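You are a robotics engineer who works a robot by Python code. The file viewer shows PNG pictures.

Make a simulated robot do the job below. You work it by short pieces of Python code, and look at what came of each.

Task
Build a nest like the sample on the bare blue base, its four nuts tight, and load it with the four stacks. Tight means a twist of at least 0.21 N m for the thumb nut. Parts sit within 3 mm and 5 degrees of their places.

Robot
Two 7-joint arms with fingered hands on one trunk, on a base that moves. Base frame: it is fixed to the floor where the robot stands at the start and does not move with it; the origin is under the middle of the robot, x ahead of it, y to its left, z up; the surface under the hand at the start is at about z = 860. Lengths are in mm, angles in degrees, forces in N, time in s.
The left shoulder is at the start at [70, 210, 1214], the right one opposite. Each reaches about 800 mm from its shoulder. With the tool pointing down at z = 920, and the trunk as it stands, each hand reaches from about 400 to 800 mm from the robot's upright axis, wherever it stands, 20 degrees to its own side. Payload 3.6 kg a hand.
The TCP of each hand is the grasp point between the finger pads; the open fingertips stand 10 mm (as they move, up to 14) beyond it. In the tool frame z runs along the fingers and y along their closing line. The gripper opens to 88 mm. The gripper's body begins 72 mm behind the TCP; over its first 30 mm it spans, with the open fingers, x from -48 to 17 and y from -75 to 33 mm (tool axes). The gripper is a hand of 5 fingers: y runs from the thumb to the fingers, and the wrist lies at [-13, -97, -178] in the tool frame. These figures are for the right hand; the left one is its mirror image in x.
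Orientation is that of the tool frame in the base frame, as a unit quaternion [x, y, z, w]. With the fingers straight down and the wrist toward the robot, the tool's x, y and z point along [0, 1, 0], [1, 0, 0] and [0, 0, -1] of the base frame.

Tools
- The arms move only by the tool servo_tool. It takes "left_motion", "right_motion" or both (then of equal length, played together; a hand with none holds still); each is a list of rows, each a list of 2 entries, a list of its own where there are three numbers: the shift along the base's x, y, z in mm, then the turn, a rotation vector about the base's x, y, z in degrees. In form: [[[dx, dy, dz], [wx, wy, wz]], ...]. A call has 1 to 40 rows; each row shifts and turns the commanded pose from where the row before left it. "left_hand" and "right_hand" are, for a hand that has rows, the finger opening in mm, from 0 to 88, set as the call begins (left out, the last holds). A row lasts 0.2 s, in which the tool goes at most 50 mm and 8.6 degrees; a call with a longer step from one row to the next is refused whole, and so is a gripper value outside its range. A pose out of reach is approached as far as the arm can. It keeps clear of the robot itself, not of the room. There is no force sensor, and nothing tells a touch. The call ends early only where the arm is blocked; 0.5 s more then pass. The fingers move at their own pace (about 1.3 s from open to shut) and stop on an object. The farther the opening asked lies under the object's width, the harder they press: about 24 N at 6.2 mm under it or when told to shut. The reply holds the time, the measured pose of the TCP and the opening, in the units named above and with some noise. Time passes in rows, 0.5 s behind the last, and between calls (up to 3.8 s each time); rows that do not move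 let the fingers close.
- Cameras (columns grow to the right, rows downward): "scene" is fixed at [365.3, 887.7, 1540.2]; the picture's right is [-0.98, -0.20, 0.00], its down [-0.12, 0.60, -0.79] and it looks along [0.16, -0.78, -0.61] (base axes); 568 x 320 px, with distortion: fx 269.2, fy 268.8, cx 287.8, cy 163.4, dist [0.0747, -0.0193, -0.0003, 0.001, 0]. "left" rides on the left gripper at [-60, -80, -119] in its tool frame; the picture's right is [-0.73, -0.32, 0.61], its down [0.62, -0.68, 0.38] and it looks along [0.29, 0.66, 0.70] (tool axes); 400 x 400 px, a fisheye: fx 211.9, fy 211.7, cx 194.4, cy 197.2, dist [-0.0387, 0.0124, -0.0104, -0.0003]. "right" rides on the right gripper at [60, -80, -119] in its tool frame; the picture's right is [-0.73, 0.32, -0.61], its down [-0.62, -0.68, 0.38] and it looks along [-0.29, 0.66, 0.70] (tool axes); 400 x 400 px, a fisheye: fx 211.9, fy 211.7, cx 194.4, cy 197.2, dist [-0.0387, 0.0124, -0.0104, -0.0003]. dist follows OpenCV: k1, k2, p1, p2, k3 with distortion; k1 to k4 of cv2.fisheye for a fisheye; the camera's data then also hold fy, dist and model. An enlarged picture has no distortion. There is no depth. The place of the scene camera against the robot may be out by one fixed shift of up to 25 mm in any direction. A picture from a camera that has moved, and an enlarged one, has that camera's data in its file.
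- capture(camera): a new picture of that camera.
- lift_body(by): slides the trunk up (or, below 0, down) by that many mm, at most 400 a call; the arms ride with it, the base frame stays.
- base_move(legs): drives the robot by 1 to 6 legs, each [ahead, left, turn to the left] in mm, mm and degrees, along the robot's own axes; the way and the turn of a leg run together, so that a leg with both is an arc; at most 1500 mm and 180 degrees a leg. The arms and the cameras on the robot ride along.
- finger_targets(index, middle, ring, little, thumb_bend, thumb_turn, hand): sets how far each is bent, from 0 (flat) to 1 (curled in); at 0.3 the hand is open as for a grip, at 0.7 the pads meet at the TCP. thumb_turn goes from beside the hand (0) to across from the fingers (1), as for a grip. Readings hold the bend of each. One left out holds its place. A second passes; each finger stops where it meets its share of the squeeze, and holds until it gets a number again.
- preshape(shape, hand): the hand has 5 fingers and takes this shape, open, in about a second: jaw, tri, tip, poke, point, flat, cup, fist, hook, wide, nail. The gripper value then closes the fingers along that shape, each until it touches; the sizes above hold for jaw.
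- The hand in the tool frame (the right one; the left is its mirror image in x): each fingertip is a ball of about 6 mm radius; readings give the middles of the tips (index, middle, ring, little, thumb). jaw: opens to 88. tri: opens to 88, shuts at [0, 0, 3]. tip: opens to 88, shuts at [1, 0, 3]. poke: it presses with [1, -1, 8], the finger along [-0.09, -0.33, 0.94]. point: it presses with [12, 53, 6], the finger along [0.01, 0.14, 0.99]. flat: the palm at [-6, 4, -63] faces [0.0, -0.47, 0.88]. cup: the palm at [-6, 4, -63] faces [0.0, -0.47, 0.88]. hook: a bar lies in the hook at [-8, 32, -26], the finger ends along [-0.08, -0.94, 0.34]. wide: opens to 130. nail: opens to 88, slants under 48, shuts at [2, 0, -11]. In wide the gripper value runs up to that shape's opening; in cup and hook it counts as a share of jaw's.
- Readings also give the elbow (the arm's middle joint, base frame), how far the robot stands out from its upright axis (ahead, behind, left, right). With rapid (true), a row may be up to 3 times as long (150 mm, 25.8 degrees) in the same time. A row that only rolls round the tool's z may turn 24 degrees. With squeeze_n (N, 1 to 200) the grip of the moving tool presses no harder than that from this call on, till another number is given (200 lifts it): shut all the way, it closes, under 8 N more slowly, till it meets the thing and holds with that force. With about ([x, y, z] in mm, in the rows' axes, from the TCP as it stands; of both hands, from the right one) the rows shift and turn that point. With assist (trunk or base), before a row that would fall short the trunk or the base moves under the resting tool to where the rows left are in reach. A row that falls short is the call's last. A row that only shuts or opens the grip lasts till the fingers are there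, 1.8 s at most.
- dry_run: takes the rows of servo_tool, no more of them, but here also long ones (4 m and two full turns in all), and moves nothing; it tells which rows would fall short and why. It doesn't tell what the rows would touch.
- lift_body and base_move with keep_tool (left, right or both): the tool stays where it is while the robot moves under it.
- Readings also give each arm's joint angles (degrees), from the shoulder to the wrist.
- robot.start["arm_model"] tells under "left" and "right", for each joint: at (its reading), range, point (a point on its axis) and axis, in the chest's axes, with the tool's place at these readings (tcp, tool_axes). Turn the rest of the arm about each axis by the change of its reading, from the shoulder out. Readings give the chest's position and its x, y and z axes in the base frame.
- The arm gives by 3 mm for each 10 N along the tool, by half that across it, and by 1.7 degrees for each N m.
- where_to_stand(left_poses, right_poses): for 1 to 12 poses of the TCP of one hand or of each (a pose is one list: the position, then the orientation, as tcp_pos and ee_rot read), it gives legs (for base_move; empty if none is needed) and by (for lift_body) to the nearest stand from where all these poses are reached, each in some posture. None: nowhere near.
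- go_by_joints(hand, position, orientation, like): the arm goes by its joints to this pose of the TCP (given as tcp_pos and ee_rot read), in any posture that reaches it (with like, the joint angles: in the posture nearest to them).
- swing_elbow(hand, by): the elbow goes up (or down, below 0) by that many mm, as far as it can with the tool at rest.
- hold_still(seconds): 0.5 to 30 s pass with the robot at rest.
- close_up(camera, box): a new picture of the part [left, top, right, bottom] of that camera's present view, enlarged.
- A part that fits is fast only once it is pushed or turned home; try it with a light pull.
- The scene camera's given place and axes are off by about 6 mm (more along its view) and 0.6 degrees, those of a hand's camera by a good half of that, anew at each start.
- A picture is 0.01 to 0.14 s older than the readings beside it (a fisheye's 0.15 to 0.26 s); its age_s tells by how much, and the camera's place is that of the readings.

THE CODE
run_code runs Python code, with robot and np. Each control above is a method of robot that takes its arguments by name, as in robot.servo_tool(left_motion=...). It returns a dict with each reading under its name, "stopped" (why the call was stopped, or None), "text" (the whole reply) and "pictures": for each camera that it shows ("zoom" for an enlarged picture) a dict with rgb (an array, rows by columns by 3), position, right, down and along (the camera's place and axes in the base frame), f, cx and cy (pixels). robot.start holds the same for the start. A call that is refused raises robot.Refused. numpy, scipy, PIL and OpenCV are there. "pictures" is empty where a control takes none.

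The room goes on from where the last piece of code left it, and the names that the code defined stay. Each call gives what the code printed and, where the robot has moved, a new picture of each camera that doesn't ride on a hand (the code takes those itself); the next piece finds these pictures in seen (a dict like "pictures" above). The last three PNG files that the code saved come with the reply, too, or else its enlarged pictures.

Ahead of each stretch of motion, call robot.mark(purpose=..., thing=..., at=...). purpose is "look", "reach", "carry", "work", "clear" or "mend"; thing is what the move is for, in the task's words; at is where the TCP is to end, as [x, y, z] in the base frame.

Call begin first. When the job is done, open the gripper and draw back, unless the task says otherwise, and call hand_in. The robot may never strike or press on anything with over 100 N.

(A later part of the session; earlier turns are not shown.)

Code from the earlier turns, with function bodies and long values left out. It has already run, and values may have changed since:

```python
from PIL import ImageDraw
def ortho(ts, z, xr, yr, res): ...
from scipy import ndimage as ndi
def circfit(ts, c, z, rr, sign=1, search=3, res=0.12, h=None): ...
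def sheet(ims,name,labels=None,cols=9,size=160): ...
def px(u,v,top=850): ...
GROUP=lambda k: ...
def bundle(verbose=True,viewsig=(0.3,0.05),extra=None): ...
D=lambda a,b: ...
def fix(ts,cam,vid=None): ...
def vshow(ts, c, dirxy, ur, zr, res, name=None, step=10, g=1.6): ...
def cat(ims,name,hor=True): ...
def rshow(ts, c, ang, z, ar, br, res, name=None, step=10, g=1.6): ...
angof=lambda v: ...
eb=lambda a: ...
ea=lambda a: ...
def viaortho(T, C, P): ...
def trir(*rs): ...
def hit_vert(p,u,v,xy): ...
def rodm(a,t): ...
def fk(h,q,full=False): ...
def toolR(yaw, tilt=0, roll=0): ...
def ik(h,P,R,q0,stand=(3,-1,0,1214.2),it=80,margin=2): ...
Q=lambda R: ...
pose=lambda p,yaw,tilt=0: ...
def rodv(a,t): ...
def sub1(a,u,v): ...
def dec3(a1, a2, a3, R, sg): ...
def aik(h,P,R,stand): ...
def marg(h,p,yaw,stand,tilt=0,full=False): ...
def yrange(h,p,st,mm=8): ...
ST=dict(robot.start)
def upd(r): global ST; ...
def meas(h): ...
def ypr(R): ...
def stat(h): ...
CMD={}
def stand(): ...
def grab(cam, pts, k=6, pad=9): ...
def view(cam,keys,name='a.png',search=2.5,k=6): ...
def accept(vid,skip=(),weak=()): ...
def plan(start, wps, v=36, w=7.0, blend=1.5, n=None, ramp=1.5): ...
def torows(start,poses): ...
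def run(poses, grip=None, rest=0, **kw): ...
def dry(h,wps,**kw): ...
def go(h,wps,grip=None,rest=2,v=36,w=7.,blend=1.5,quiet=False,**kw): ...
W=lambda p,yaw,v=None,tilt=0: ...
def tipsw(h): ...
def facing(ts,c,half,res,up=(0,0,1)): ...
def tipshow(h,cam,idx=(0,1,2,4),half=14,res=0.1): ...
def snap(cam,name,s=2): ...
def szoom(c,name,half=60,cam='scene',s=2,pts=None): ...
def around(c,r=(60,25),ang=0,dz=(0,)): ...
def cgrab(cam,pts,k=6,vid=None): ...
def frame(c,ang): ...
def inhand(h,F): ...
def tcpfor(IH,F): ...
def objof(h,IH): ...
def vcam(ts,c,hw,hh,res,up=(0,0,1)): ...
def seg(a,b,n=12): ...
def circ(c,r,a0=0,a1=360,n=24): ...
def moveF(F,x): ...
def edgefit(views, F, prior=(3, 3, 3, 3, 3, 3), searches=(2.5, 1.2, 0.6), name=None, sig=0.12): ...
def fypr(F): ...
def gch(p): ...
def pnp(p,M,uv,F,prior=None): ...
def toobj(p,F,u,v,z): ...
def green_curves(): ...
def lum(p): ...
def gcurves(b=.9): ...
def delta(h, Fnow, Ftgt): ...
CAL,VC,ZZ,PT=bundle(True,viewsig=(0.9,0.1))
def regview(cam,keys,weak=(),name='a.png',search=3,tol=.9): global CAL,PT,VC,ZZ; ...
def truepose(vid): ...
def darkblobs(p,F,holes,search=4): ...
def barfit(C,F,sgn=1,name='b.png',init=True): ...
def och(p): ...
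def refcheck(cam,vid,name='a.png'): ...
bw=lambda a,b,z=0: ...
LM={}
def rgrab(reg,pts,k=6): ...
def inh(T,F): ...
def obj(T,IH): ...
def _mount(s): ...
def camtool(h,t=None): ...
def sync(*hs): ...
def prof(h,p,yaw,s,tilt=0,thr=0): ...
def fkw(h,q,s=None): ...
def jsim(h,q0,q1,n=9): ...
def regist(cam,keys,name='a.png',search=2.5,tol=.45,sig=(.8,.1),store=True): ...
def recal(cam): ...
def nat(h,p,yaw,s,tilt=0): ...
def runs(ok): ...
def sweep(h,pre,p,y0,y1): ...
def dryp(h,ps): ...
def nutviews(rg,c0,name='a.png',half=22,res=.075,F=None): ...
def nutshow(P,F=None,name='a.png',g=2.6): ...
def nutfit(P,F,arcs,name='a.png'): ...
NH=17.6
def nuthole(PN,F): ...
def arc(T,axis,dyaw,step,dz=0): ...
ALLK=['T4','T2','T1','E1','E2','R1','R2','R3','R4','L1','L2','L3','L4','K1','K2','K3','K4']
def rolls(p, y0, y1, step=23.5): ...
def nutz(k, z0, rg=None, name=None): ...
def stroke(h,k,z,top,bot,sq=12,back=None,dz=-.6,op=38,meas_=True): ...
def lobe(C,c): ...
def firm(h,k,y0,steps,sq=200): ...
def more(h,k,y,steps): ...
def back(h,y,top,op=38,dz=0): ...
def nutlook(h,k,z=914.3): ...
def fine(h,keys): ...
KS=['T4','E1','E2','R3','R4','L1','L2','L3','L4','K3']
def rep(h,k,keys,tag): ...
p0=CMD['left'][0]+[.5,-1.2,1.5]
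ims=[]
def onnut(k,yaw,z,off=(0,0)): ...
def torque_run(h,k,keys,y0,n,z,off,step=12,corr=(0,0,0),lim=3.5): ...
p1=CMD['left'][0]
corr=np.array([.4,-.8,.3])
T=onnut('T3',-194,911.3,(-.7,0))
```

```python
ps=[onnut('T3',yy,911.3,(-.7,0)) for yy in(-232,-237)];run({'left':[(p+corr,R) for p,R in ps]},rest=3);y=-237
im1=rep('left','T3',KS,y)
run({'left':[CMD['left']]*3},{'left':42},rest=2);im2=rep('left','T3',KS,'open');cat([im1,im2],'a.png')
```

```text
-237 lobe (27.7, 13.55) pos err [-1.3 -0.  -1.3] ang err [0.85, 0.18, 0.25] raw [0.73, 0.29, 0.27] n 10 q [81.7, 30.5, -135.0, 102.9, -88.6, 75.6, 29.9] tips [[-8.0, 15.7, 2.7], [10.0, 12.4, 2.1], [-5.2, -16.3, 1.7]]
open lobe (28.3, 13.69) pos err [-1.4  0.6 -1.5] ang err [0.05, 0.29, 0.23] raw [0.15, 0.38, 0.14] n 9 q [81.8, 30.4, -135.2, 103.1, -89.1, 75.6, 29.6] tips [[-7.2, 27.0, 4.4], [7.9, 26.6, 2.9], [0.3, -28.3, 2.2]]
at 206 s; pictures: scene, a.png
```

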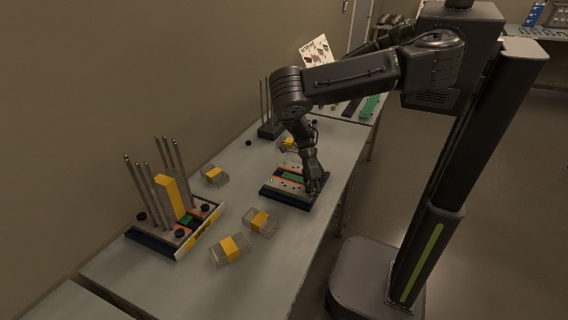

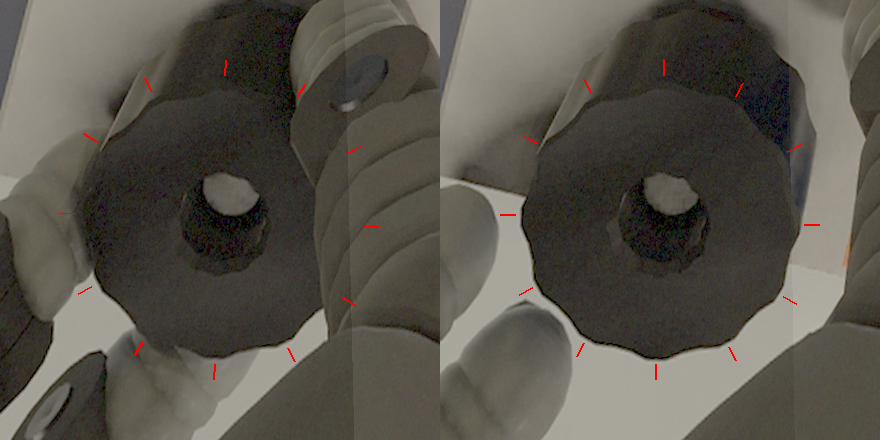

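```python
def br(h,p,yaw,s,sign,tilt=0):
    r=aik(h,p,toolR(yaw,tilt),s)
    if r is None: return -99,None,None
    q,mg,E=r;Rz=rodm(np.array([0,0,1.]),np.radians(s[2]));El=(E-[s[0],s[1],s[3]])@Rz;sg=1 if h=='left' else -1
    m=np.where((q[:,5]*sign>0)&(q[:,1]<95)&((sg*El[:,1]>180)|(El[:,0]>250)),mg,-98);i=m.argmax();return m[i],q[i],E[i]
st=stand();print(PT['N2'])
for zc in(1100,1150,1200,1250):
    s=(*st[:3],zc);print(zc)
    for sg in(-1,1):
        print('  ',sg,'N2',[(y,int(br('left',(*PT['N2'][:2],872),y,s,sg)[0])) for y in(-10,-25,-40,-55)],'T1',runs([int(y) for y in np.arange(-240,100,10) if br('left',(*LM['T1'][0][:2],912),y,s,sg)[0]>3]))
    print('   right',[(k,runs([int(y) for y in np.arange(-120,220,10) if nat('right',(*LM[k][0][:2],912),y,s)[0]>3])) for k in('T2','T4')],[int(nat('right',(*PT[k][:2],872),25,s)[0]) for k in('N3','N4')])
```

```text
[736.1 -95.8 875.4]
1100
   -1 N2 [(-10, 22), (-25, 24), (-40, 21), (-55, 13)] T1 [[-140, 50]]
   1 N2 [(-10, 22), (-25, 24), (-40, 10), (-55, 13)] T1 [[-140, -70], [-50, 50]]
   right [('T2', [[-40, 130]]), ('T4', [[-30, 170]])] [39, 36]
1150
   -1 N2 [(-10, 18), (-25, 20), (-40, 17), (-55, 9)] T1 [[-150, 50]]
   1 N2 [(-10, 18), (-25, 20), (-40, 9), (-55, 9)] T1 [[-150, -70], [-50, 50]]
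   right [('T2', [[-40, 130]]), ('T4', [[-20, 180]])] [43, 38]
1200
   -1 N2 [(-10, 11), (-25, 13), (-40, 10), (-55, 2)] T1 [[-160, 50], [70, 70]]
   1 N2 [(-10, 11), (-25, 13), (-40, 4), (-55, 2)] T1 [[-160, 50], [70, 70]]
   right [('T2', [[-40, 130]]), ('T4', [[-10, 180]])] [45, 42]
1250
   -1 N2 [(-10, 1), (-25, 3), (-40, 0), (-55, -99)] T1 [[-170, 70]]
   1 N2 [(-10, 1), (-25, 3), (-40, 0), (-55, -99)] T1 [[-170, 70], [90, 90]]
   right [('T2', [[-40, 130]]), ('T4', [[0, 180]])] [50, 48]
at 206 s; pictures: none, as the robot has not moved
```

```python
robot.mark(purpose='clear',thing='thumb nut',at=[450,190,1000])
sync('left');p=CMD['left'][0];wp=[W(p+[0,0,35],-237,16),W((450,190,1010),-215)]
d=dry('left',wp)
if 'fall short' not in d['text']: go('left',wp,rest=0)
q0=np.array(ST['left_joint angles']);s=stand()
for tp,yw in[((620,40,1000),-45)]:
    r=aik('left',tp,toolR(yw),s);ok=np.nonzero((r[1]>8)&(r[0][:,5]<0))[0];print(tp)
    for i in ok[::3]:
        P=jsim('left',q0,r[0][i],11);print(r[0][i].round(0),int(r[1][i]),'min z',P[:,2].min().round(),P[[2,4,6,8]].round().tolist())
```

```text
7 every row is in reach
left fingertips at the last pose, as now bent (base frame): [[434.0, 211.0, 1005.0], [425.0, 199.0, 1006.0], [444.0, 169.0, 1056.0], [440.0, 161.0, 1062.0], [475.0, 174.0, 1008.0]]
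left t 208.3 tcp [ 451.5  187.8 1009.4] ypr [145.   -0.4  -0.2] cmd [ 450.  190. 1010.] [145.  -0.   0.] gap 42.1 q [99.6, 35.1, -136.2, 106.2, -66.8, 76.9, 35.2] elb [461.5, 338.2, 1380.9]
(620, 40, 1000)
[ 66.  42. -91.  95.  50. -43.  36.] 37 min z 1000.0 [[427.0, 51.0, 1018.0], [477.0, -49.0, 1060.0], [566.0, -72.0, 1080.0], [630.0, -28.0, 1052.0]]
[  78.   41. -107.   95.   50.  -36.   45.] 40 min z 1000.0 [[429.0, 69.0, 1016.0], [473.0, -23.0, 1047.0], [553.0, -52.0, 1063.0], [617.0, -21.0, 1043.0]]
[  88.   37. -121.   95.   49.  -29.   56.] 25 min z 1000.0 [[430.0, 87.0, 1013.0], [466.0, 2.0, 1035.0], [538.0, -33.0, 1047.0], [602.0, -14.0, 1033.0]]
[  96.   32. -134.   95.   44.  -23.   70.] 12 min z 1000.0 [[431.0, 103.0, 1010.0], [459.0, 27.0, 1023.0], [520.0, -12.0, 1031.0], [584.0, -5.0, 1023.0]]
[ 27.  21. -28.  95.  32. -71.  -1.] 9 min z 1000.0 [[410.0, -39.0, 1042.0], [468.0, -174.0, 1153.0], [598.0, -167.0, 1200.0], [674.0, -68.0, 1121.0]]
[ 32.  28. -39.  95.  37. -66.   7.] 14 min z 1000.0 [[414.0, -20.0, 1035.0], [474.0, -148.0, 1128.0], [594.0, -147.0, 1166.0], [665.0, -60.0, 1100.0]]
[ 39.  34. -51.  95.  42. -60.  14.] 20 min z 1000.0 [[418.0, -1.0, 1029.0], [477.0, -121.0, 1106.0], [589.0, -126.0, 1137.0], [656.0, -51.0, 1083.0]]
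[ 48.  39. -65.  95.  45. -54.  22.] 26 min z 1000.0 [[422.0, 18.0, 1025.0], [479.0, -94.0, 1086.0], [582.0, -105.0, 1112.0], [647.0, -42.0, 1069.0]]
[ 59.  41. -80.  95.  48. -48.  30.] 33 min z 1000.0 [[425.0, 38.0, 1021.0], [478.0, -66.0, 1069.0], [573.0, -85.0, 1092.0], [637.0, -33.0, 1058.0]]
at 208 s; pictures: scene
```

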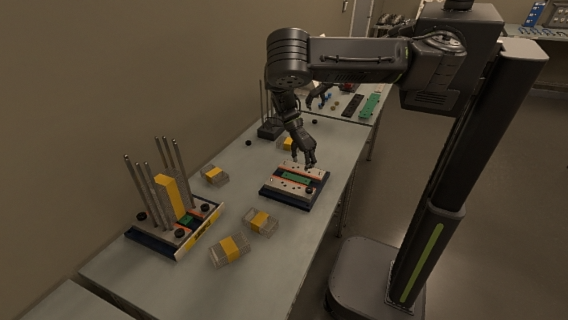

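```python
robot.mark(purpose='reach',thing='thumb nut',at=[736,-96,873])
r=upd(robot.go_by_joints(hand='left',position=[620,40,1000],orientation=Q(toolR(-45)),like=[86,38,-118,95,49,-31,53]));sync();stat('left')
r=upd(robot.lift_body(by=-185,keep_tool='both'));upd(robot.hold_still(seconds=.5));sync();stat('left');stat('right');print(stand())
pN=PT['N2'].copy();yN=-42
d=dry('left',[W((*pN[:2],925),yN),W((*pN[:2],871),yN),W((*pN[:2],950),yN),W((*LM['T1'][0][:2],950),40),W((*LM['T1'][0][:2],915),45)])
```

```text
left t 210.8 tcp [ 618.9   40.  1000.5] ypr [-45.1  -0.2   0.2] cmd [619.1  39.2 999.5] [-45.1  -0.1   0.1] gap 41.9 q [84.0, 39.6, -114.6, 96.0, 49.7, -32.9, 50.7] elb [458.7, 356.1, 1315.8]
left t 214.6 tcp [ 619.2   38.9 1000.2] ypr [-45.1  -0.2   0.2] cmd [618.7  39.3 999.7] [-45.1  -0.2   0. ] gap 41.9 q [106.6, 44.9, -110.1, 106.0, 77.3, -47.2, 37.2] elb [441.8, 381.2, 1231.9]
right t 214.6 tcp [ 461.5 -362.   945.7] ypr [25.2  0.1  0.1] cmd [ 461.6 -362.   946.5] [25.4  0.2  0. ] gap 45.7 q [71.1, 77.3, -77.1, 108.2, 91.2, -49.3, -11.3] elb [92.3, -470.4, 1149.3]
(55.5, 56.8, np.float64(-13.809735175444525), 1172.2)
24 every row is in reach
left fingertips at the last pose, as now bent (base frame): [[587.0, 181.0, 912.0], [577.0, 192.0, 913.0], [544.0, 177.0, 961.0], [537.0, 183.0, 967.0], [544.0, 147.0, 913.0]]
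at 215 s; pictures: scene
```

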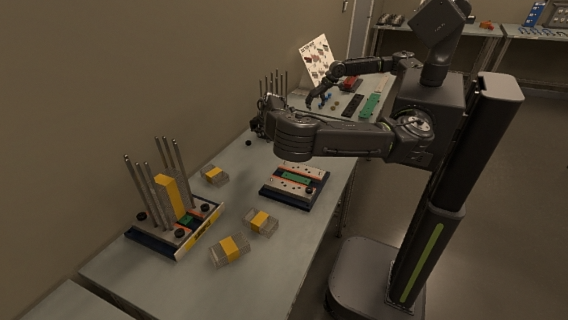

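```python
go('left',[W((pN[0]-8,pN[1]+9,945),yN),W((*pN[:2],915),yN,18)],rest=3,grip=42)
def findnut(h,c,name='a.png'):
    C=cgrab(h,around(c,(18,18),0,(0,-15)));P,r,s,im=circfit(C,c,875.4,(3.8,4.8),1,search=4)
    rshow(C,P,0,875.8,(-22,22),(-22,22),.08,name,step=5,g=2.4);return P
P=findnut('left',pN);sync('left');print(P,pN,CMD['left'][0]);snap('left','b.png')
```

```text
left t 217.0 tcp [738.3 -95.4 913.9] ypr [-42.2   0.   -0.3] cmd [736.1 -95.8 915. ] [-42.  -0.   0.] gap 41.9 q [86.9, 8.4, -103.2, 46.8, 88.6, -41.5, 14.4] elb [471.4, 187.7, 1153.2]
[734.4 -95.1 875.4] [736.1 -95.8 875.4] [737.3 -95.6 914.1]
at 217 s; pictures: scene, a.png, b.png
```

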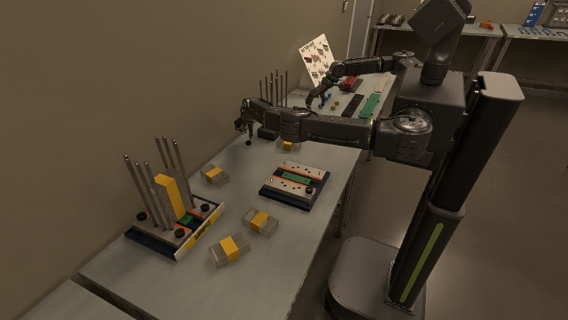

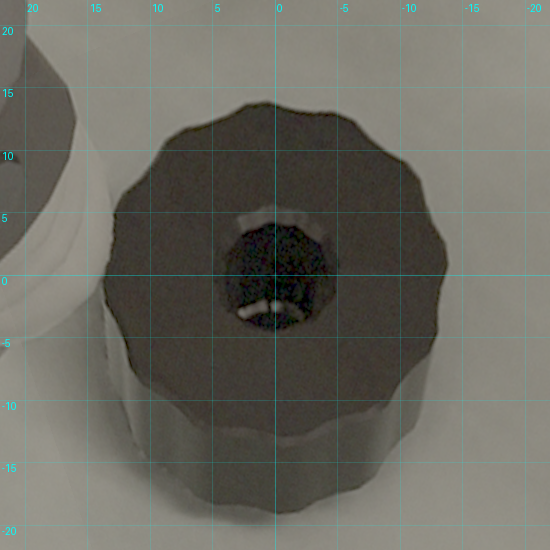

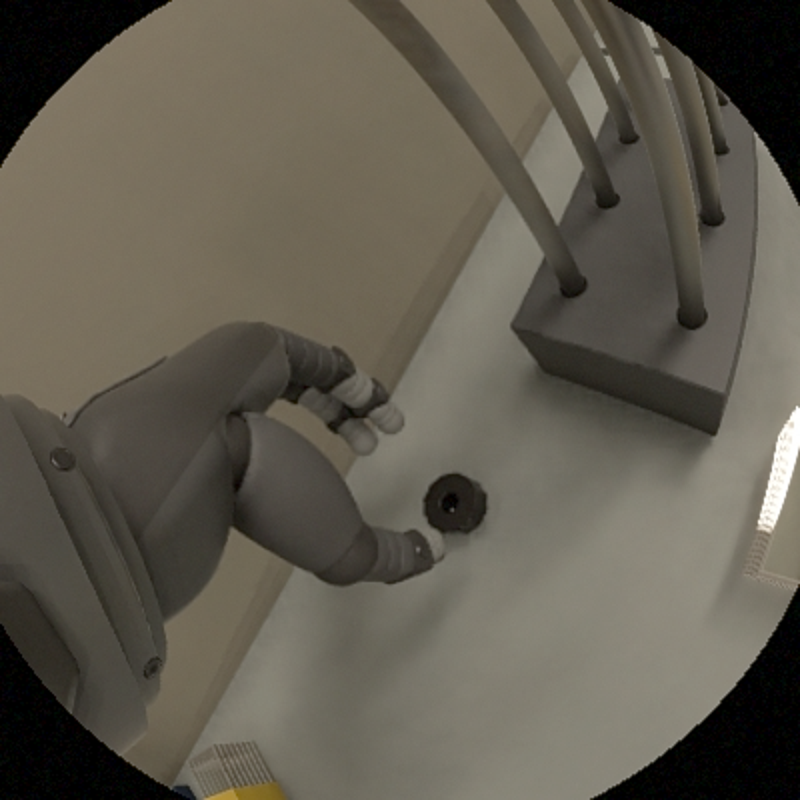

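```python
pg=np.array([P[0]+.3,P[1],871.3])+.3*eb(yN)
go('left',[W(pg,yN,13)],rest=1,blend=1)
go('left',[W(pg,yN)],grip=0,rest=0,squeeze_n=12);print(ST['left_fingertips'])
robot.mark(purpose='carry',thing='thumb nut',at=[561,166,916])
pT=LM['T1'][0];y0=40
wp=[W(pg+[0,0,30],yN,15),W(pg+[-30,50,80],-30),W((pT[0]+12,pT[1]-20,948),y0-4),W((*pT[:2],pT[2]+14+5),y0,12)]
d=dry('left',wp+[W((*pT[:2],914),y0),W((*pT[:2],914),-60),W((*pT[:2],914),-150)])
if 'fall short' not in d['text']:
    go('left',wp,rest=4);print(ST['left_fingertips'])
    rg=regist('left',ALLK,name='b.png');T=rg['tool'];c0=T[0]+T[1]@[1,0,-3];PN=nutviews(rg,c0);X,e=nuthole(PN,frame(c0,0));print(X,e,pT,T[1].T@(X-T[0]));nutshow(PN,frame(X,0))
```

```text
left t 219.2 tcp [736.  -94.8 873.2] ypr [-41.7   0.1   0.2] cmd [734.9 -94.9 871.3] [-42.  -0.   0.] gap 41.9 q [82.6, 7.2, -103.8, 44.4, 85.6, -37.9, 15.2] elb [467.3, 182.2, 1130.2]
left t 220.8 tcp [736.1 -94.7 873.3] ypr [-41.6   0.2   0.2] cmd [734.9 -94.9 871.3] [-42.  -0.   0.] gap 21.9 q [82.6, 7.2, -103.8, 44.4, 85.6, -37.9, 15.2] elb [467.3, 182.2, 1130.2]
[[-7.0, 15.9, 4.5], [6.7, 16.8, 3.0], [21.0, -5.7, -48.3], [30.3, -7.1, -54.2], [0.0, -18.3, 1.7]]
40 every row is in reach
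left fingertips at the last pose, as now bent (base frame): [[544.0, 164.0, 911.0], [550.0, 152.0, 912.0], [577.0, 152.0, 964.0], [583.0, 144.0, 969.0], [577.0, 175.0, 913.0]]
left t 226.0 tcp [562.  166.1 929.6] ypr [40.4  0.2  0.2] cmd [561.5 166.  927.9] [40. -0.  0.] gap 20.6 q [122.5, 32.4, -142.9, 122.3, 69.2, -75.4, 142.3] elb [438.7, 332.9, 1297.6]
[[-8.5, 14.6, 3.0], [8.0, 14.5, 3.3], [21.1, -4.0, -54.6], [31.0, -5.7, -58.9], [0.0, -18.3, 1.7]]
reg left [-0.45, 0.08, 1.54, -0.15, -0.01, -0.03] {'T2': 0.09, 'E1': 0.08, 'E2': 0.14, 'R1': 0.15, 'R2': 0.06, 'L1': 0.11, 'L2': 0.08, 'L3': 0.16, 'L4': 0.15, 'K3': 0.21}
[562.4 167.9 932.1] [1.2 1.2] [561.5 166.  908.9] [ 0.2  1.5 -0.6]
at 226 s; pictures: scene, b.png, a.png
```

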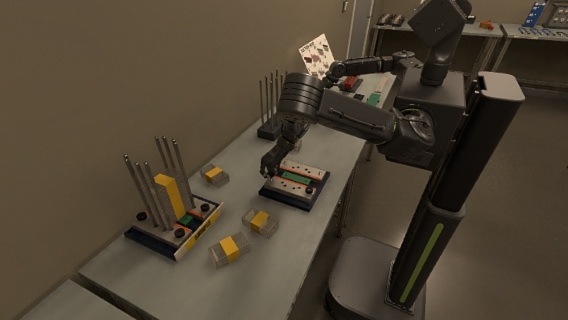

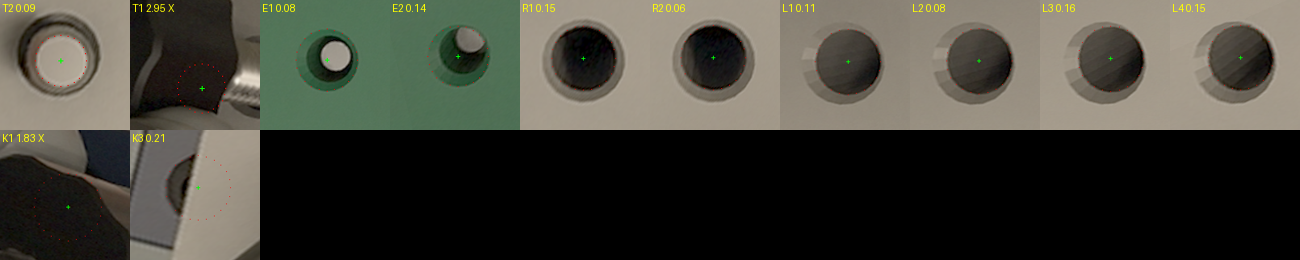

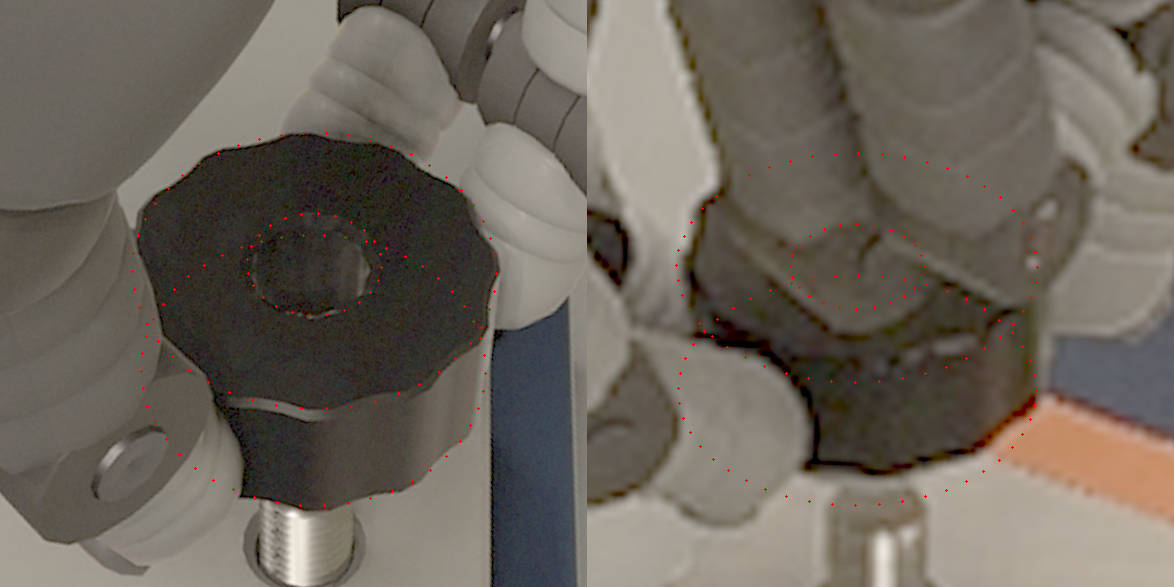

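```python
def nutfit(PN,X,name='a.png',tilt=2.,searches=(1.5,1.,.8)):
    V=[]
    for i,p in enumerate(PN):
        a=angof(p['position']-X)
        cv=[(circ((0,0,-11.5),13.5,a-50,a+65,20),0)] if i else [(circ((0,0,-11.5),13.5,a-15,a+75,16),0),(circ((0,0,-11.5),13.5,a-75,a-15,10),0),(circ((0,0,-.3),13.5,a+100,a+260,26),0)]
        if i: cv+=[(circ((0,0,-.3),13.5,a+70,a+290,30),0)]
        V.append((p,lum(p),cv))
    F=edgefit(V,frame(X,0),searches=searches,prior=(3,3,3,tilt,tilt,.01),sig=.3);nutshow(PN,F,name);return F
o=PN[0]['position'];u=(o-X)/np.linalg.norm(o-X);F=nutfit(PN,X+2.3*u);print(F[0],fypr(F),T[1].T@(F[0]-T[0]))
```

```text
fit [-0.32, 0.07, 0.32, -2.69, -0.14, -0.0] med 0.3 rms 0.43
[561.8 166.5 934.2] [0.0, -0.14, -2.69] [-0.4  0.2 -2.6]
at 226 s; pictures: a.png
```

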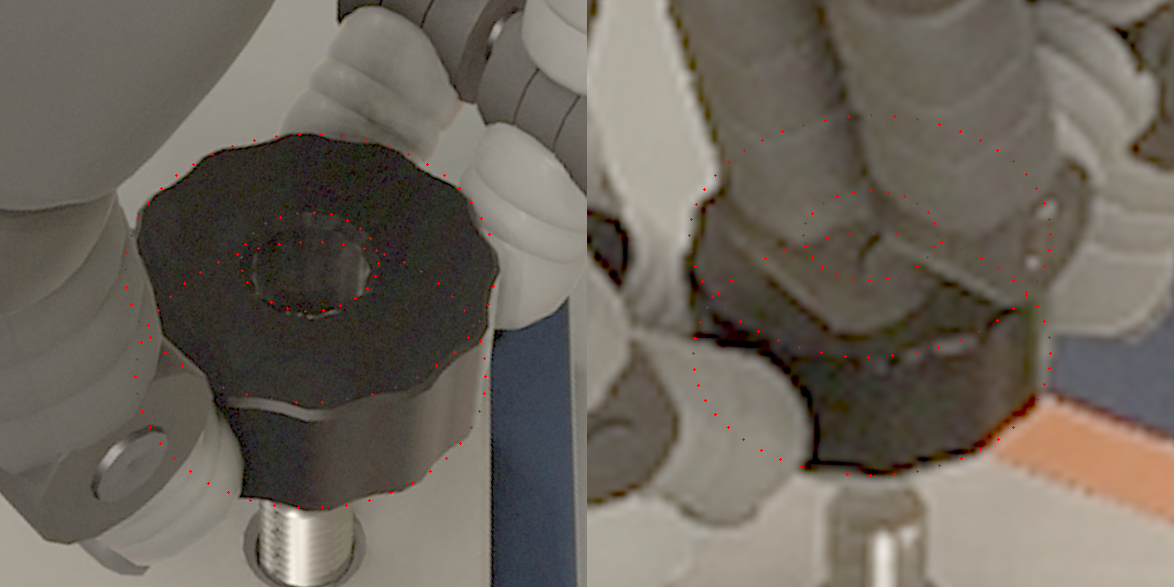

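```python
Xn=np.array([561.9,166.3,934.1]);CMD['left']=T;IH=inh(T,frame(Xn,0));t1=tcpfor(IH,frame(pT+[0,0,NH+1.5],0));t2=tcpfor(IH,frame((*pT[:2],917.6),0))
go('left',[(t1[0],t1[1],3),(t2[0],t2[1],2.6)],rest=3,blend=.5)
rg=regist('left',['T2','E1','E2','R1','R2','L1','L2','L3','L4'],name=None);Fn=obj(rg['tool'],IH);b=nutz('T1',918.8,rg,'b.png');print(rg['tool'][0],Fn[0],b[:2]);nutshow(nutviews(rg,Fn[0]),frame((*pT[:2],b[0]),0))
```

```text
left t 228.0 tcp [562.2 166.8 914.8] ypr [40.4  0.4  0. ] cmd [561.1 166.4 915.1] [40.3  0.1 -0.1] gap 21.7 q [119.8, 31.7, -143.1, 121.5, 67.2, -75.1, 144.2] elb [444.4, 327.6, 1285.7]
reg left [0.12, 0.78, 1.09, -0.01, 0.01, -0.02] {'T2': 0.11, 'E1': 0.13, 'E2': 0.06, 'R1': 0.15, 'R2': 0.14, 'L1': 0.08, 'L2': 0.07, 'L3': 0.03, 'L4': 0.03}
[561.4 165.9 915.5] [561.8 165.5 918. ] (np.float64(918.16), 0.01)
at 228 s; pictures: scene, b.png, a.png
```

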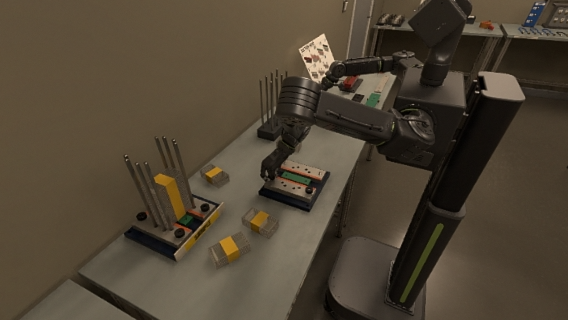

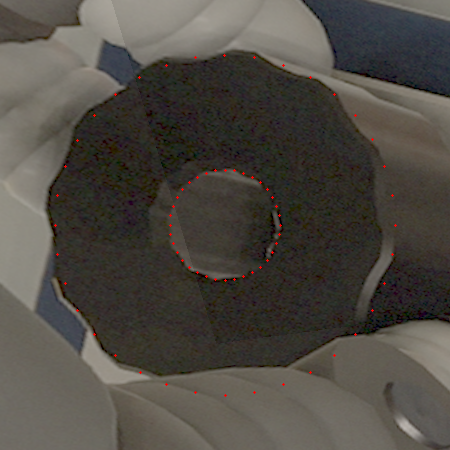

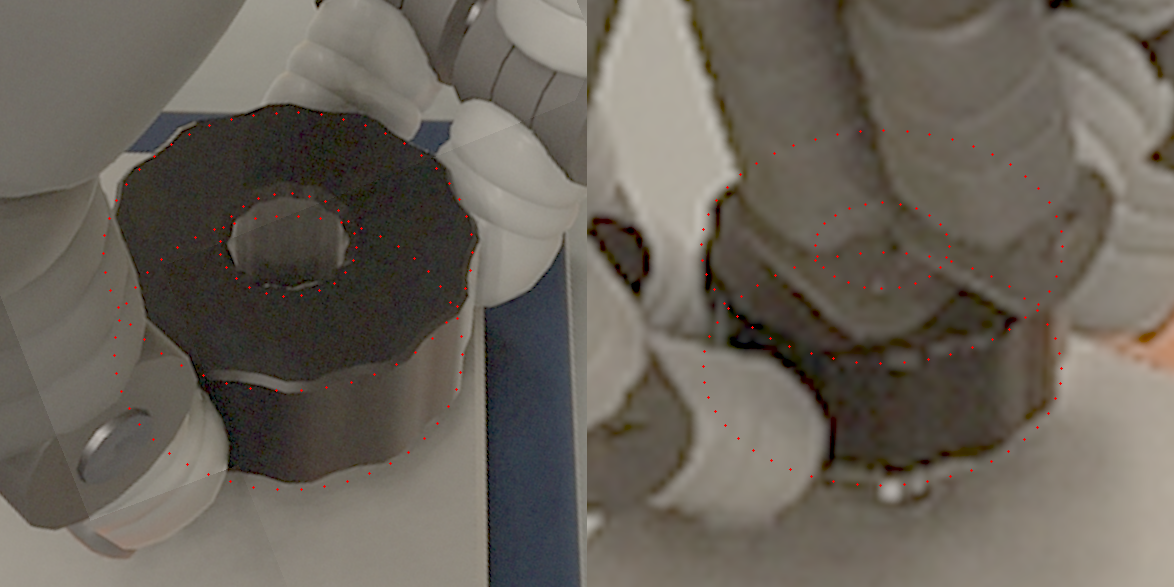

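```python
from scipy.optimize import minimize
def rimfit(C,c):
    z=c[2];a=np.log(ortho(C,z,(c[0]-20,c[0]+20),(c[1]-20,c[1]+20),.08).mean(2)+6);g=ndi.gaussian_filter(a,2.2);gy,gx=np.gradient(g);a0=angof(C[0]['position']-c);t=np.radians(a0+np.arange(85,276,1.))
    def sc(x):
        r=13.5+.27*np.cos(12*(t-np.radians(x[2])));dr=-.27*12*np.sin(12*(t-np.radians(x[2])));X=x[0]+r*np.cos(t);Y=x[1]+r*np.sin(t);an=t-np.arctan2(dr,r)
        co=[(20-X)/.08,(20-Y)/.08];v=-(ndi.map_coordinates(gy,co,order=1)*np.cos(an)+ndi.map_coordinates(gx,co,order=1)*np.sin(an));return np.sqrt(np.clip(v,0,None)).mean()
    b=max(((sc((x,y,0))+sc((x,y,15)),x,y) for x in np.arange(-2.5,2.6,.25) for y in np.arange(-2.5,2.6,.25)))
    rs=[minimize(lambda x:-sc(x),[b[1],b[2],ph],method='Nelder-Mead',options=dict(initial_simplex=np.array([b[1],b[2],ph])+np.vstack([np.zeros(3),np.diag([.2,.2,4])]),xatol=.02,fatol=1e-5)) for ph in(0,10,20)]
    x=min(rs,key=lambda s:s.fun).x;return c+[x[0],x[1],0],x[2]%30
def nuth(k,z0,rg=None):
    c=np.array([*LM[k][0][:2],z0]);C=cgrab('scene',around(c,(16,16),0,(0,-15))) if rg is None else rgrab(rg,around(c,(16,16),0,(0,-15)))
    P,ph=rimfit(C,c);o=C[0]['position'];d=P-o;t=np.dot(c[:2]-o[:2],d[:2])/np.dot(d[:2],d[:2]);X=o+t*d
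    im=rshow(C,c,0,X[2],(-18,18),(-18,18),.1,step=0,g=2.6);dr=ImageDraw.Draw(im)
    for t_ in np.radians(np.arange(0,360,5)):
        rr=(13.5+.27*np.cos(12*(t_-np.radians(ph))))/.1;dr.point((180-rr*np.sin(t_),180-rr*np.cos(t_)),fill=(255,0,0))
    return round(float(X[2]),2),round(float(np.linalg.norm((X-c)[:2])),2),round(float(ph),1),im
a=nuth('T3',913.7);print('T3 scene',a[:3]);b=nuth('T1',919,rg);print(b[:3]);cat([a[3],b[3]],'a.png')
CMD['left']=rg['tool'];pc=np.array([*pT[:2],914.3])
for top,bot in((55,-160),(50,-155),(45,-150),(40,-140)):
    t=dryp('left',[(pc,toolR(36))]+rolls(pc,36,bot)+rolls(pc,bot,top)+rolls(pc,top,bot));print(top,bot,t)
    if 'short' not in t: break
```

```text
T3 scene (913.15, 0.01, 28.1)
(918.79, 0.13, 21.6)
55 -160 every row is in reach
at 228 s; pictures: scene, a.png
```

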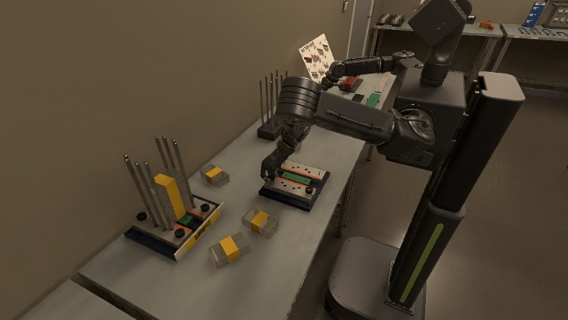

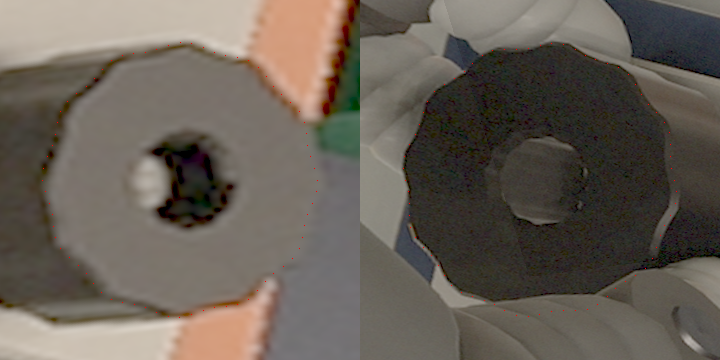

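```python
robot.mark(purpose='work',thing='thumb nut',at=[561,166,912])
run({'left':[(pc,toolR(36))]+rolls(pc,36,-160)});back('left',-160,55,dz=-.6)
K1S=['T2','E1','E2','R1','R2','L1','L2','L3','L4']
def chk(h,k,keys,z0):
    rg=fine(h,keys);b=nuth(k,z0,rg);a=nuth(k,z0);print('tool err',rg['tool'][0]-CMD[h][0],'z',rg['tool'][0][2].round(1),'hand',b[:3],'scene',a[:3]);return [b[3],a[3]]
ims=chk('left','T1',K1S,918)
for i in range(2):
    stroke('left','T1',0,55,-160,back=55,dz=-.6)
ims+=chk('left','T1',K1S,916.6);cat(ims,'a.png');stat('left')
```

```text
tool err [-0.6 -0.3 -2.8] z 910.9 hand (918.24, 0.1, 28.4) scene (917.39, 0.19, 27.4)
gap 20.6 12.1 end err [-0.   4.5 -5.2] t 243.3
gap 21.9 21.1 end err [-0.5 -0.5 -4. ] t 253.3
tool err [-0.7 -0.5 -0.8] z 911.7 hand (917.19, 0.15, 1.3) scene (915.94, 0.07, 29.5)
left t 253.3 tcp [561.6 165.8 909.8] ypr [54.6 -0.1  0.4] cmd [561.5 166.  912.5] [55. -0.  0.] gap 38.2 q [116.7, 29.7, -139.9, 116.3, 76.3, -80.3, 151.4] elb [451.8, 314.6, 1277.6]
at 253 s; pictures: scene, a.png
```

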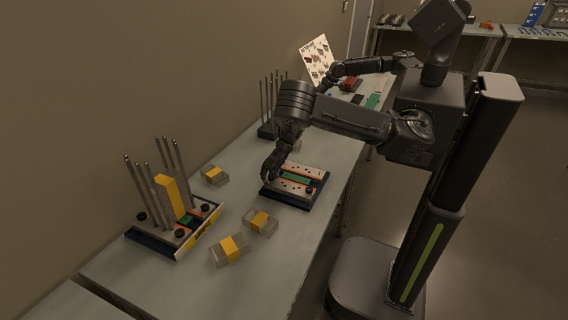

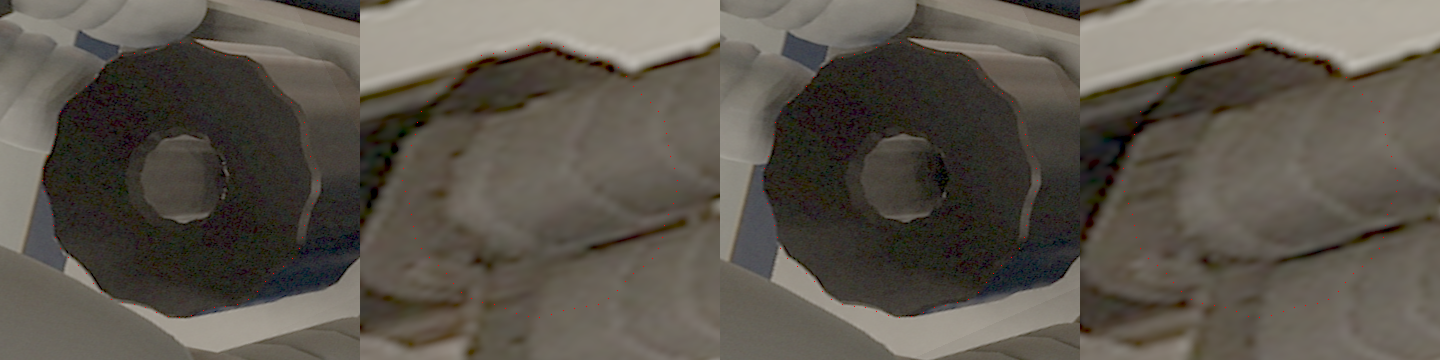

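```python
def stroke(h,top,bot,back_=None,sq=12,dz=0,op=38,step=18):
    run({h:[CMD[h]]},{h:0},squeeze_n=sq);g0=ST[h+'_finger_gap']
    p0=CMD[h][0];run({h:rolls(p0,top,bot,step)},rest=0);g1=ST[h+'_finger_gap'];e=camtool(h)[0]-p0
    if back_ is not None:
        p1=p0+[0,0,dz];run({h:[CMD[h],(p1,toolR(bot))]+rolls(p1,bot,back_,21)},{h:op},rest=1)
    print('gap',g0,g1,'end err',e,'t',ST['time'])
p=CMD['left'][0]+[0,0,1.];run({'left':[(p,toolR(50))]})
ims=[]
for i in range(3):
    stroke('left',50,-150,50);ims+=chk('left','T1',K1S,916.4-.7*i)[:1]
cat(ims,'a.png')
```

```text
gap 23.2 21.8 end err [-0.8  0.  -2.9] t 263.4
tool err [-0.8 -1.  -1.7] z 911.8 hand (915.83, 0.08, 9.8) scene (915.14, 0.12, 9.5)
gap 21.3 20.7 end err [-1.2 -1.3 -1.7] t 272.7
tool err [-0.5 -0.1 -1.4] z 912.1 hand (915.46, 0.02, 28.5) scene (915.09, 0.27, 0.6)
gap 21.4 20.3 end err [-0.1 -1.5 -2.1] t 281.5
tool err [-1.  -0.7 -1.1] z 912.4 hand (914.79, 0.04, 9.7) scene (914.04, 0.0, 5.6)
at 282 s; pictures: scene, a.png
```

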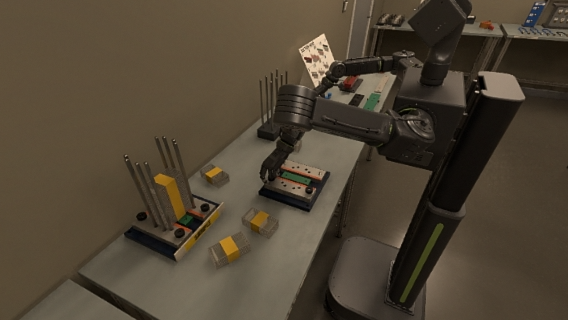

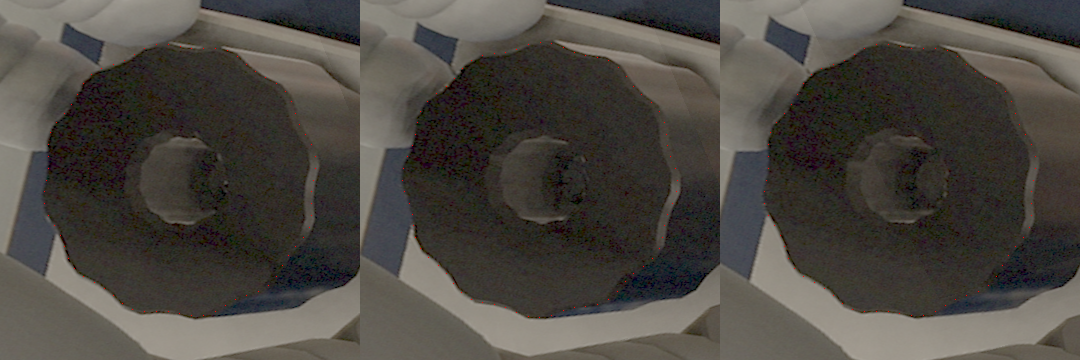

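```python
stroke('left',50,-150,50,dz=-1.2);chk('left','T1',K1S,914)
def state(h,k,keys):
    rg=fine(h,keys);T=rg['tool'];L,im=nutlook(h,k,913.8);yc=ypr(CMD[h][1])[0];e=(ypr(T[1])[0]-yc+180)%360-180;e2=(ypr(camtool(h)[1])[0]-yc+180)%360-180
    return L[0],e,e2,T[0]-CMD[h][0],rg['n'],im
def finish(h,k,keys,y,ymin,z=911.8,corr=(0,0,0),lag=0,close=True,goal=.6):
    corr=np.array(corr,float)
    if close:
        T=onnut(k,y,z,(-.6,0));run({h:[(T[0]+corr,T[1])]},{h:0},squeeze_n=200);run({h:[CMD[h]]},{h:0})
    L0,e0,r0,pe,n,im=state(h,k,keys);ims=[im];print('closed lobe',L0,'yaw err %.2f %.2f'%(e0,r0),pe,n);base=e0
    while y>ymin:
        d=min(20 if lag<6 else 10,y-ymin);ps=[onnut(k,y-d*f,z,(-.6,0)) for f in((.3,.7,1) if d>10 else(.5,1))];y-=d;run({h:[(p+corr,R) for p,R in ps]},rest=1 if lag<6 else 2)
        L,e,r,pe,n,im=state(h,k,keys);ims.append(im);moved=(L0-L+4)%30-4;L0=L;lag=max(0,lag+d-moved) if(d-moved>2.5 or lag>=6) else lag*.5
        print('y %d lobe %.1f moved %.1f lag %.1f yaw err %.2f raw %.2f'%(y,L,moved,lag,e,r),pe,n,ST[h+'_fingertips'][4])
        if lag<4: base=e
        if (lag>15 and e-base>goal) or lag>42 or np.linalg.norm(pe[:2])>3.5: break
    sheet(ims[-8:],'a.png',cols=8,size=220);return y,lag
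y,lag=finish('left','T1',ALLK,50,-150,corr=(.6,.7,.6))
```

```text
gap 21.4 20.3 end err [-0.2 -2.  -3.2] t 290.7
tool err [ 0.3 -0.7 -1.4] z 910.9 hand (913.91, 0.18, 0.2) scene (913.52, 0.16, 1.9)
closed lobe 0.0 yaw err -0.51 -0.51 [-1.4 -1.  -1.6] 10
y 30 lobe 7.7 moved 22.3 lag 0.0 yaw err 0.12 raw -0.17 [ 0.5 -1.8 -1.7] 5 [0.9, -15.7, 3.0]
y 10 lobe 20.2 moved 17.5 lag 0.0 yaw err -0.08 raw -0.33 [-1.  -0.7 -2.4] 11 [0.7, -17.2, 2.7]
y -10 lobe 1.4 moved 18.8 lag 0.0 yaw err 0.14 raw -0.09 [-1.2 -0.3 -2.1] 10 [-0.9, -15.6, 1.9]
y -30 lobe 7.5 moved 23.9 lag 0.0 yaw err 0.03 raw -0.16 [-0.5 -0.4 -4. ] 7 [-0.8, -14.8, 2.1]
y -50 lobe 16.7 moved 20.8 lag 0.0 yaw err 0.39 raw -0.10 [-1.1 -1.  -1.9] 13 [2.5, -15.5, 1.8]
y -70 lobe 2.6 moved 14.1 lag 5.9 yaw err 0.71 raw -0.09 [-0.9 -0.6 -1.8] 13 [-0.3, -14.5, 2.6]
y -90 lobe 21.0 moved 11.6 lag 14.3 yaw err 0.79 raw -0.01 [-0.1 -0.2 -1.5] 13 [-2.5, -13.3, 3.1]
y -100 lobe 16.1 moved 4.9 lag 19.4 yaw err -0.35 raw -0.46 [ 1.2 -6.3 -2. ] 13 [11.3, 7.1, -5.1]
at 303 s; pictures: scene, a.png
```

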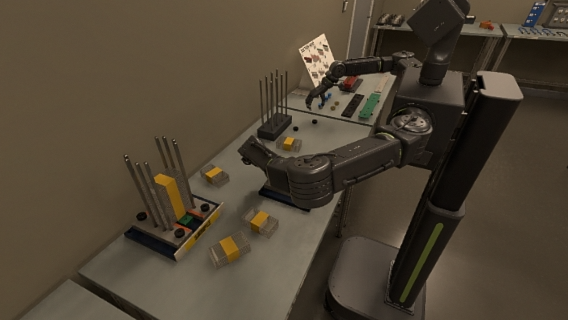

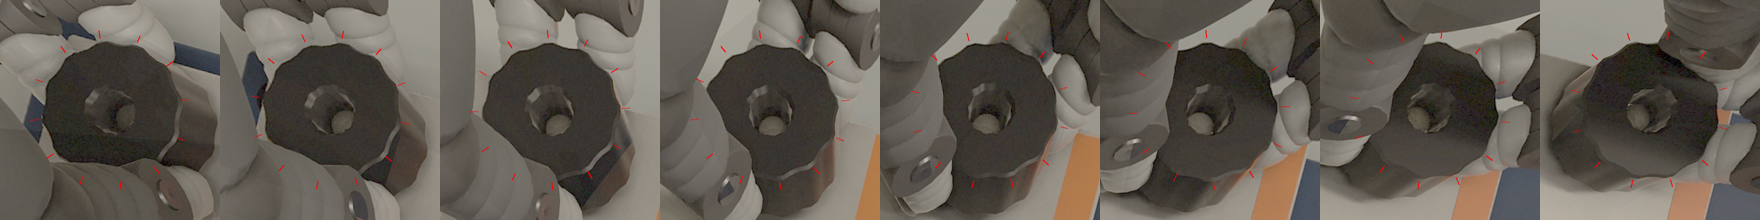

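```python
run({'left':[CMD['left']]*4},{'left':40},rest=1)
rg=regist('left',ALLK,name='b.png');print(rg['tool'][0]-CMD['left'][0])
def final(h,k,keys,y,steps,z=911.3,corr=(0,0,0),goal=.55):
    corr=np.array(corr,float);T=onnut(k,y,z,(-.7,0));run({h:[(T[0]+corr,T[1])]},rest=0);run({h:[CMD[h]]},{h:0},squeeze_n=200)
    L0,e0,r0,pe,n,im=state(h,k,keys);ims=[im];print('closed lobe',L0,'yaw err %.2f %.2f'%(e0,r0),pe,n,ST[h+'_fingertips'][4])
    for d in steps:
        m=int(np.ceil(d/8));ps=[onnut(k,y-d*(i+1)/m,z,(-.7,0)) for i in range(m)];y-=d;run({h:[(p+corr,R) for p,R in ps]},rest=2)
        L,e,r,pe,n,im=state(h,k,keys);ims.append(im);print('y %d lobe %.1f yaw err %.2f raw %.2f'%(y,L,e,r),pe,n,ST[h+'_fingertips'][4])
        if min(e-e0,r-r0+.1)>goal or np.linalg.norm(pe[:2])>3.5: break
    run({h:[CMD[h]]*3},{h:42},rest=2);L2,e2,r2,pe,n,im=state(h,k,keys);ims.append(im)
    print('open lobe %.1f yaw err %.2f raw %.2f'%(L2,e2,r2),pe,n,'=> torque %.2f / %.2f'%((e-e2)/1.7,(r-r2)/1.7));sheet(ims,'a.png',cols=6,size=260);return y
```

```text
reg left [0.21, 0.43, 1.54, 0.11, -0.1, -0.09] {'T4': 0.19, 'T2': 0.17, 'E1': 0.19, 'E2': 0.21, 'R1': 0.16, 'R2': 0.17, 'R3': 0.19, 'R4': 0.25, 'L1': 0.21, 'L2': 0.19, 'L3': 0.07, 'L4': 0.11, 'K1': 0.1}
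[-1.  -0.3 -1.7]
at 305 s; pictures: scene, b.png
```

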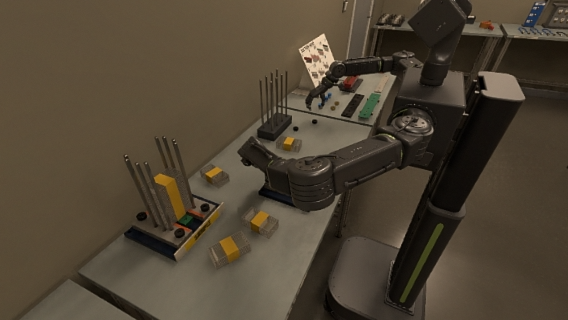

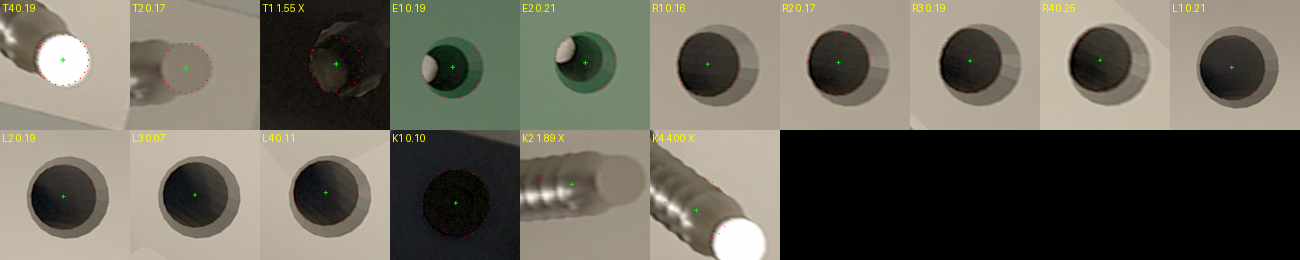

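```python
KS1=['T4','E1','E2','R2','R3','R4','L1','L2','L3','L4','K1']
y=final('left','T1',KS1,-100,[30,10,8],z=911.3,corr=(1.3,.6,.7))
```

```text
closed lobe 16.8 yaw err -0.27 -0.38 [-0.9 -0.3 -1.4] 11 [0.1, -15.9, 2.0]
y -130 lobe 14.0 yaw err 0.36 raw 0.29 [ 0.2 -1.1 -1.3] 11 [-7.0, -16.3, 2.4]
open lobe 14.6 yaw err 0.04 raw -0.00 [-1.3 -0.6 -0.9] 11 => torque 0.18 / 0.17
at 311 s; pictures: scene, a.png
```

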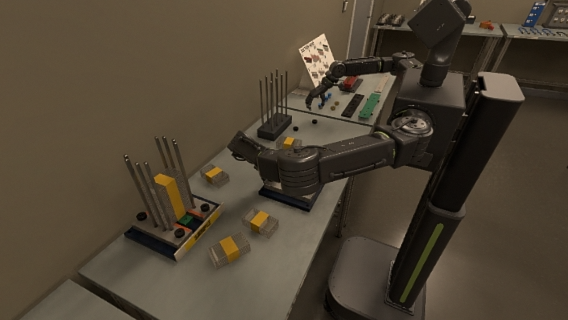

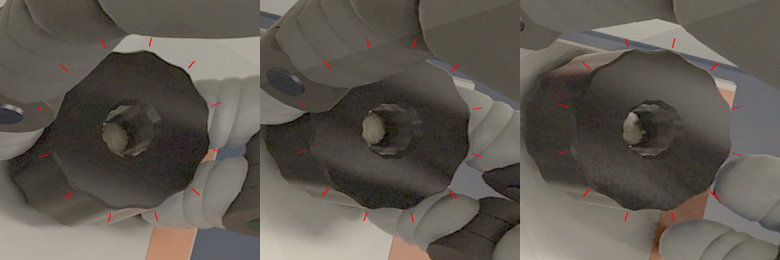

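```python
def final(h,k,keys,y,steps,z=911.3,corr=(0,0,0),need=5,off=-1.2,pre=None):
    corr=np.array(corr,float);T=onnut(k,y,z,(off,0));run({h:(pre or [])+[(T[0]+corr,T[1])]},rest=0);run({h:[CMD[h]]},{h:0},squeeze_n=200)
    L0,e0,r0,pe,n,im=state(h,k,keys);ims=[im];print('closed lobe',L0,'yaw err %.2f %.2f'%(e0,r0),pe,n,ST[h+'_fingertips'][4])
    for d in steps:
        m=int(np.ceil(d/8));ps=[onnut(k,y-d*(i+1)/m,z,(off,0)) for i in range(m)];y-=d;run({h:[(p+corr,R) for p,R in ps]},rest=2)
        L,e,r,pe,n,im=state(h,k,keys);ims.append(im);mv=(L0-L+3)%30-3;print('y %d lobe %.1f moved %.1f yaw err %.2f raw %.2f'%(y,L,mv,e,r),pe,n,ST[h+'_fingertips'][4])
        if mv>need or np.linalg.norm(pe[:2])>4: break
    run({h:[CMD[h]]*3},{h:42},rest=2);L2,e2,r2,pe,n,im=state(h,k,keys);ims.append(im)
    print('open lobe %.1f yaw err %.2f raw %.2f'%(L2,e2,r2),pe,n,'=> torque %.2f / %.2f'%((e-e2)/1.7,(r-r2)/1.7));sheet(ims,'a.png',cols=6,size=260);return y
y=final('left','T1',KS1,-100,[30,8,6,6],z=911.,corr=(1.3,.6,.7),pre=rolls(CMD['left'][0],-130,-105))
```

```text
closed lobe 14.5 yaw err -0.25 -0.26 [-0.5 -0.7 -1.5] 11 [0.4, -16.4, 1.1]
y -130 lobe 12.8 moved 1.7 yaw err 0.33 raw 0.33 [ 0.3 -1.3 -1.2] 11 [-5.9, -16.3, 2.0]
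y -138 lobe 9.1 moved 5.4 yaw err 0.89 raw 0.57 [-0.2 -0.6 -1.2] 11 [-5.9, -16.3, 2.0]
open lobe 9.5 yaw err -0.11 raw -0.12 [-0.5 -0.9 -0.6] 11 => torque 0.58 / 0.40
at 319 s; pictures: scene, a.png
```

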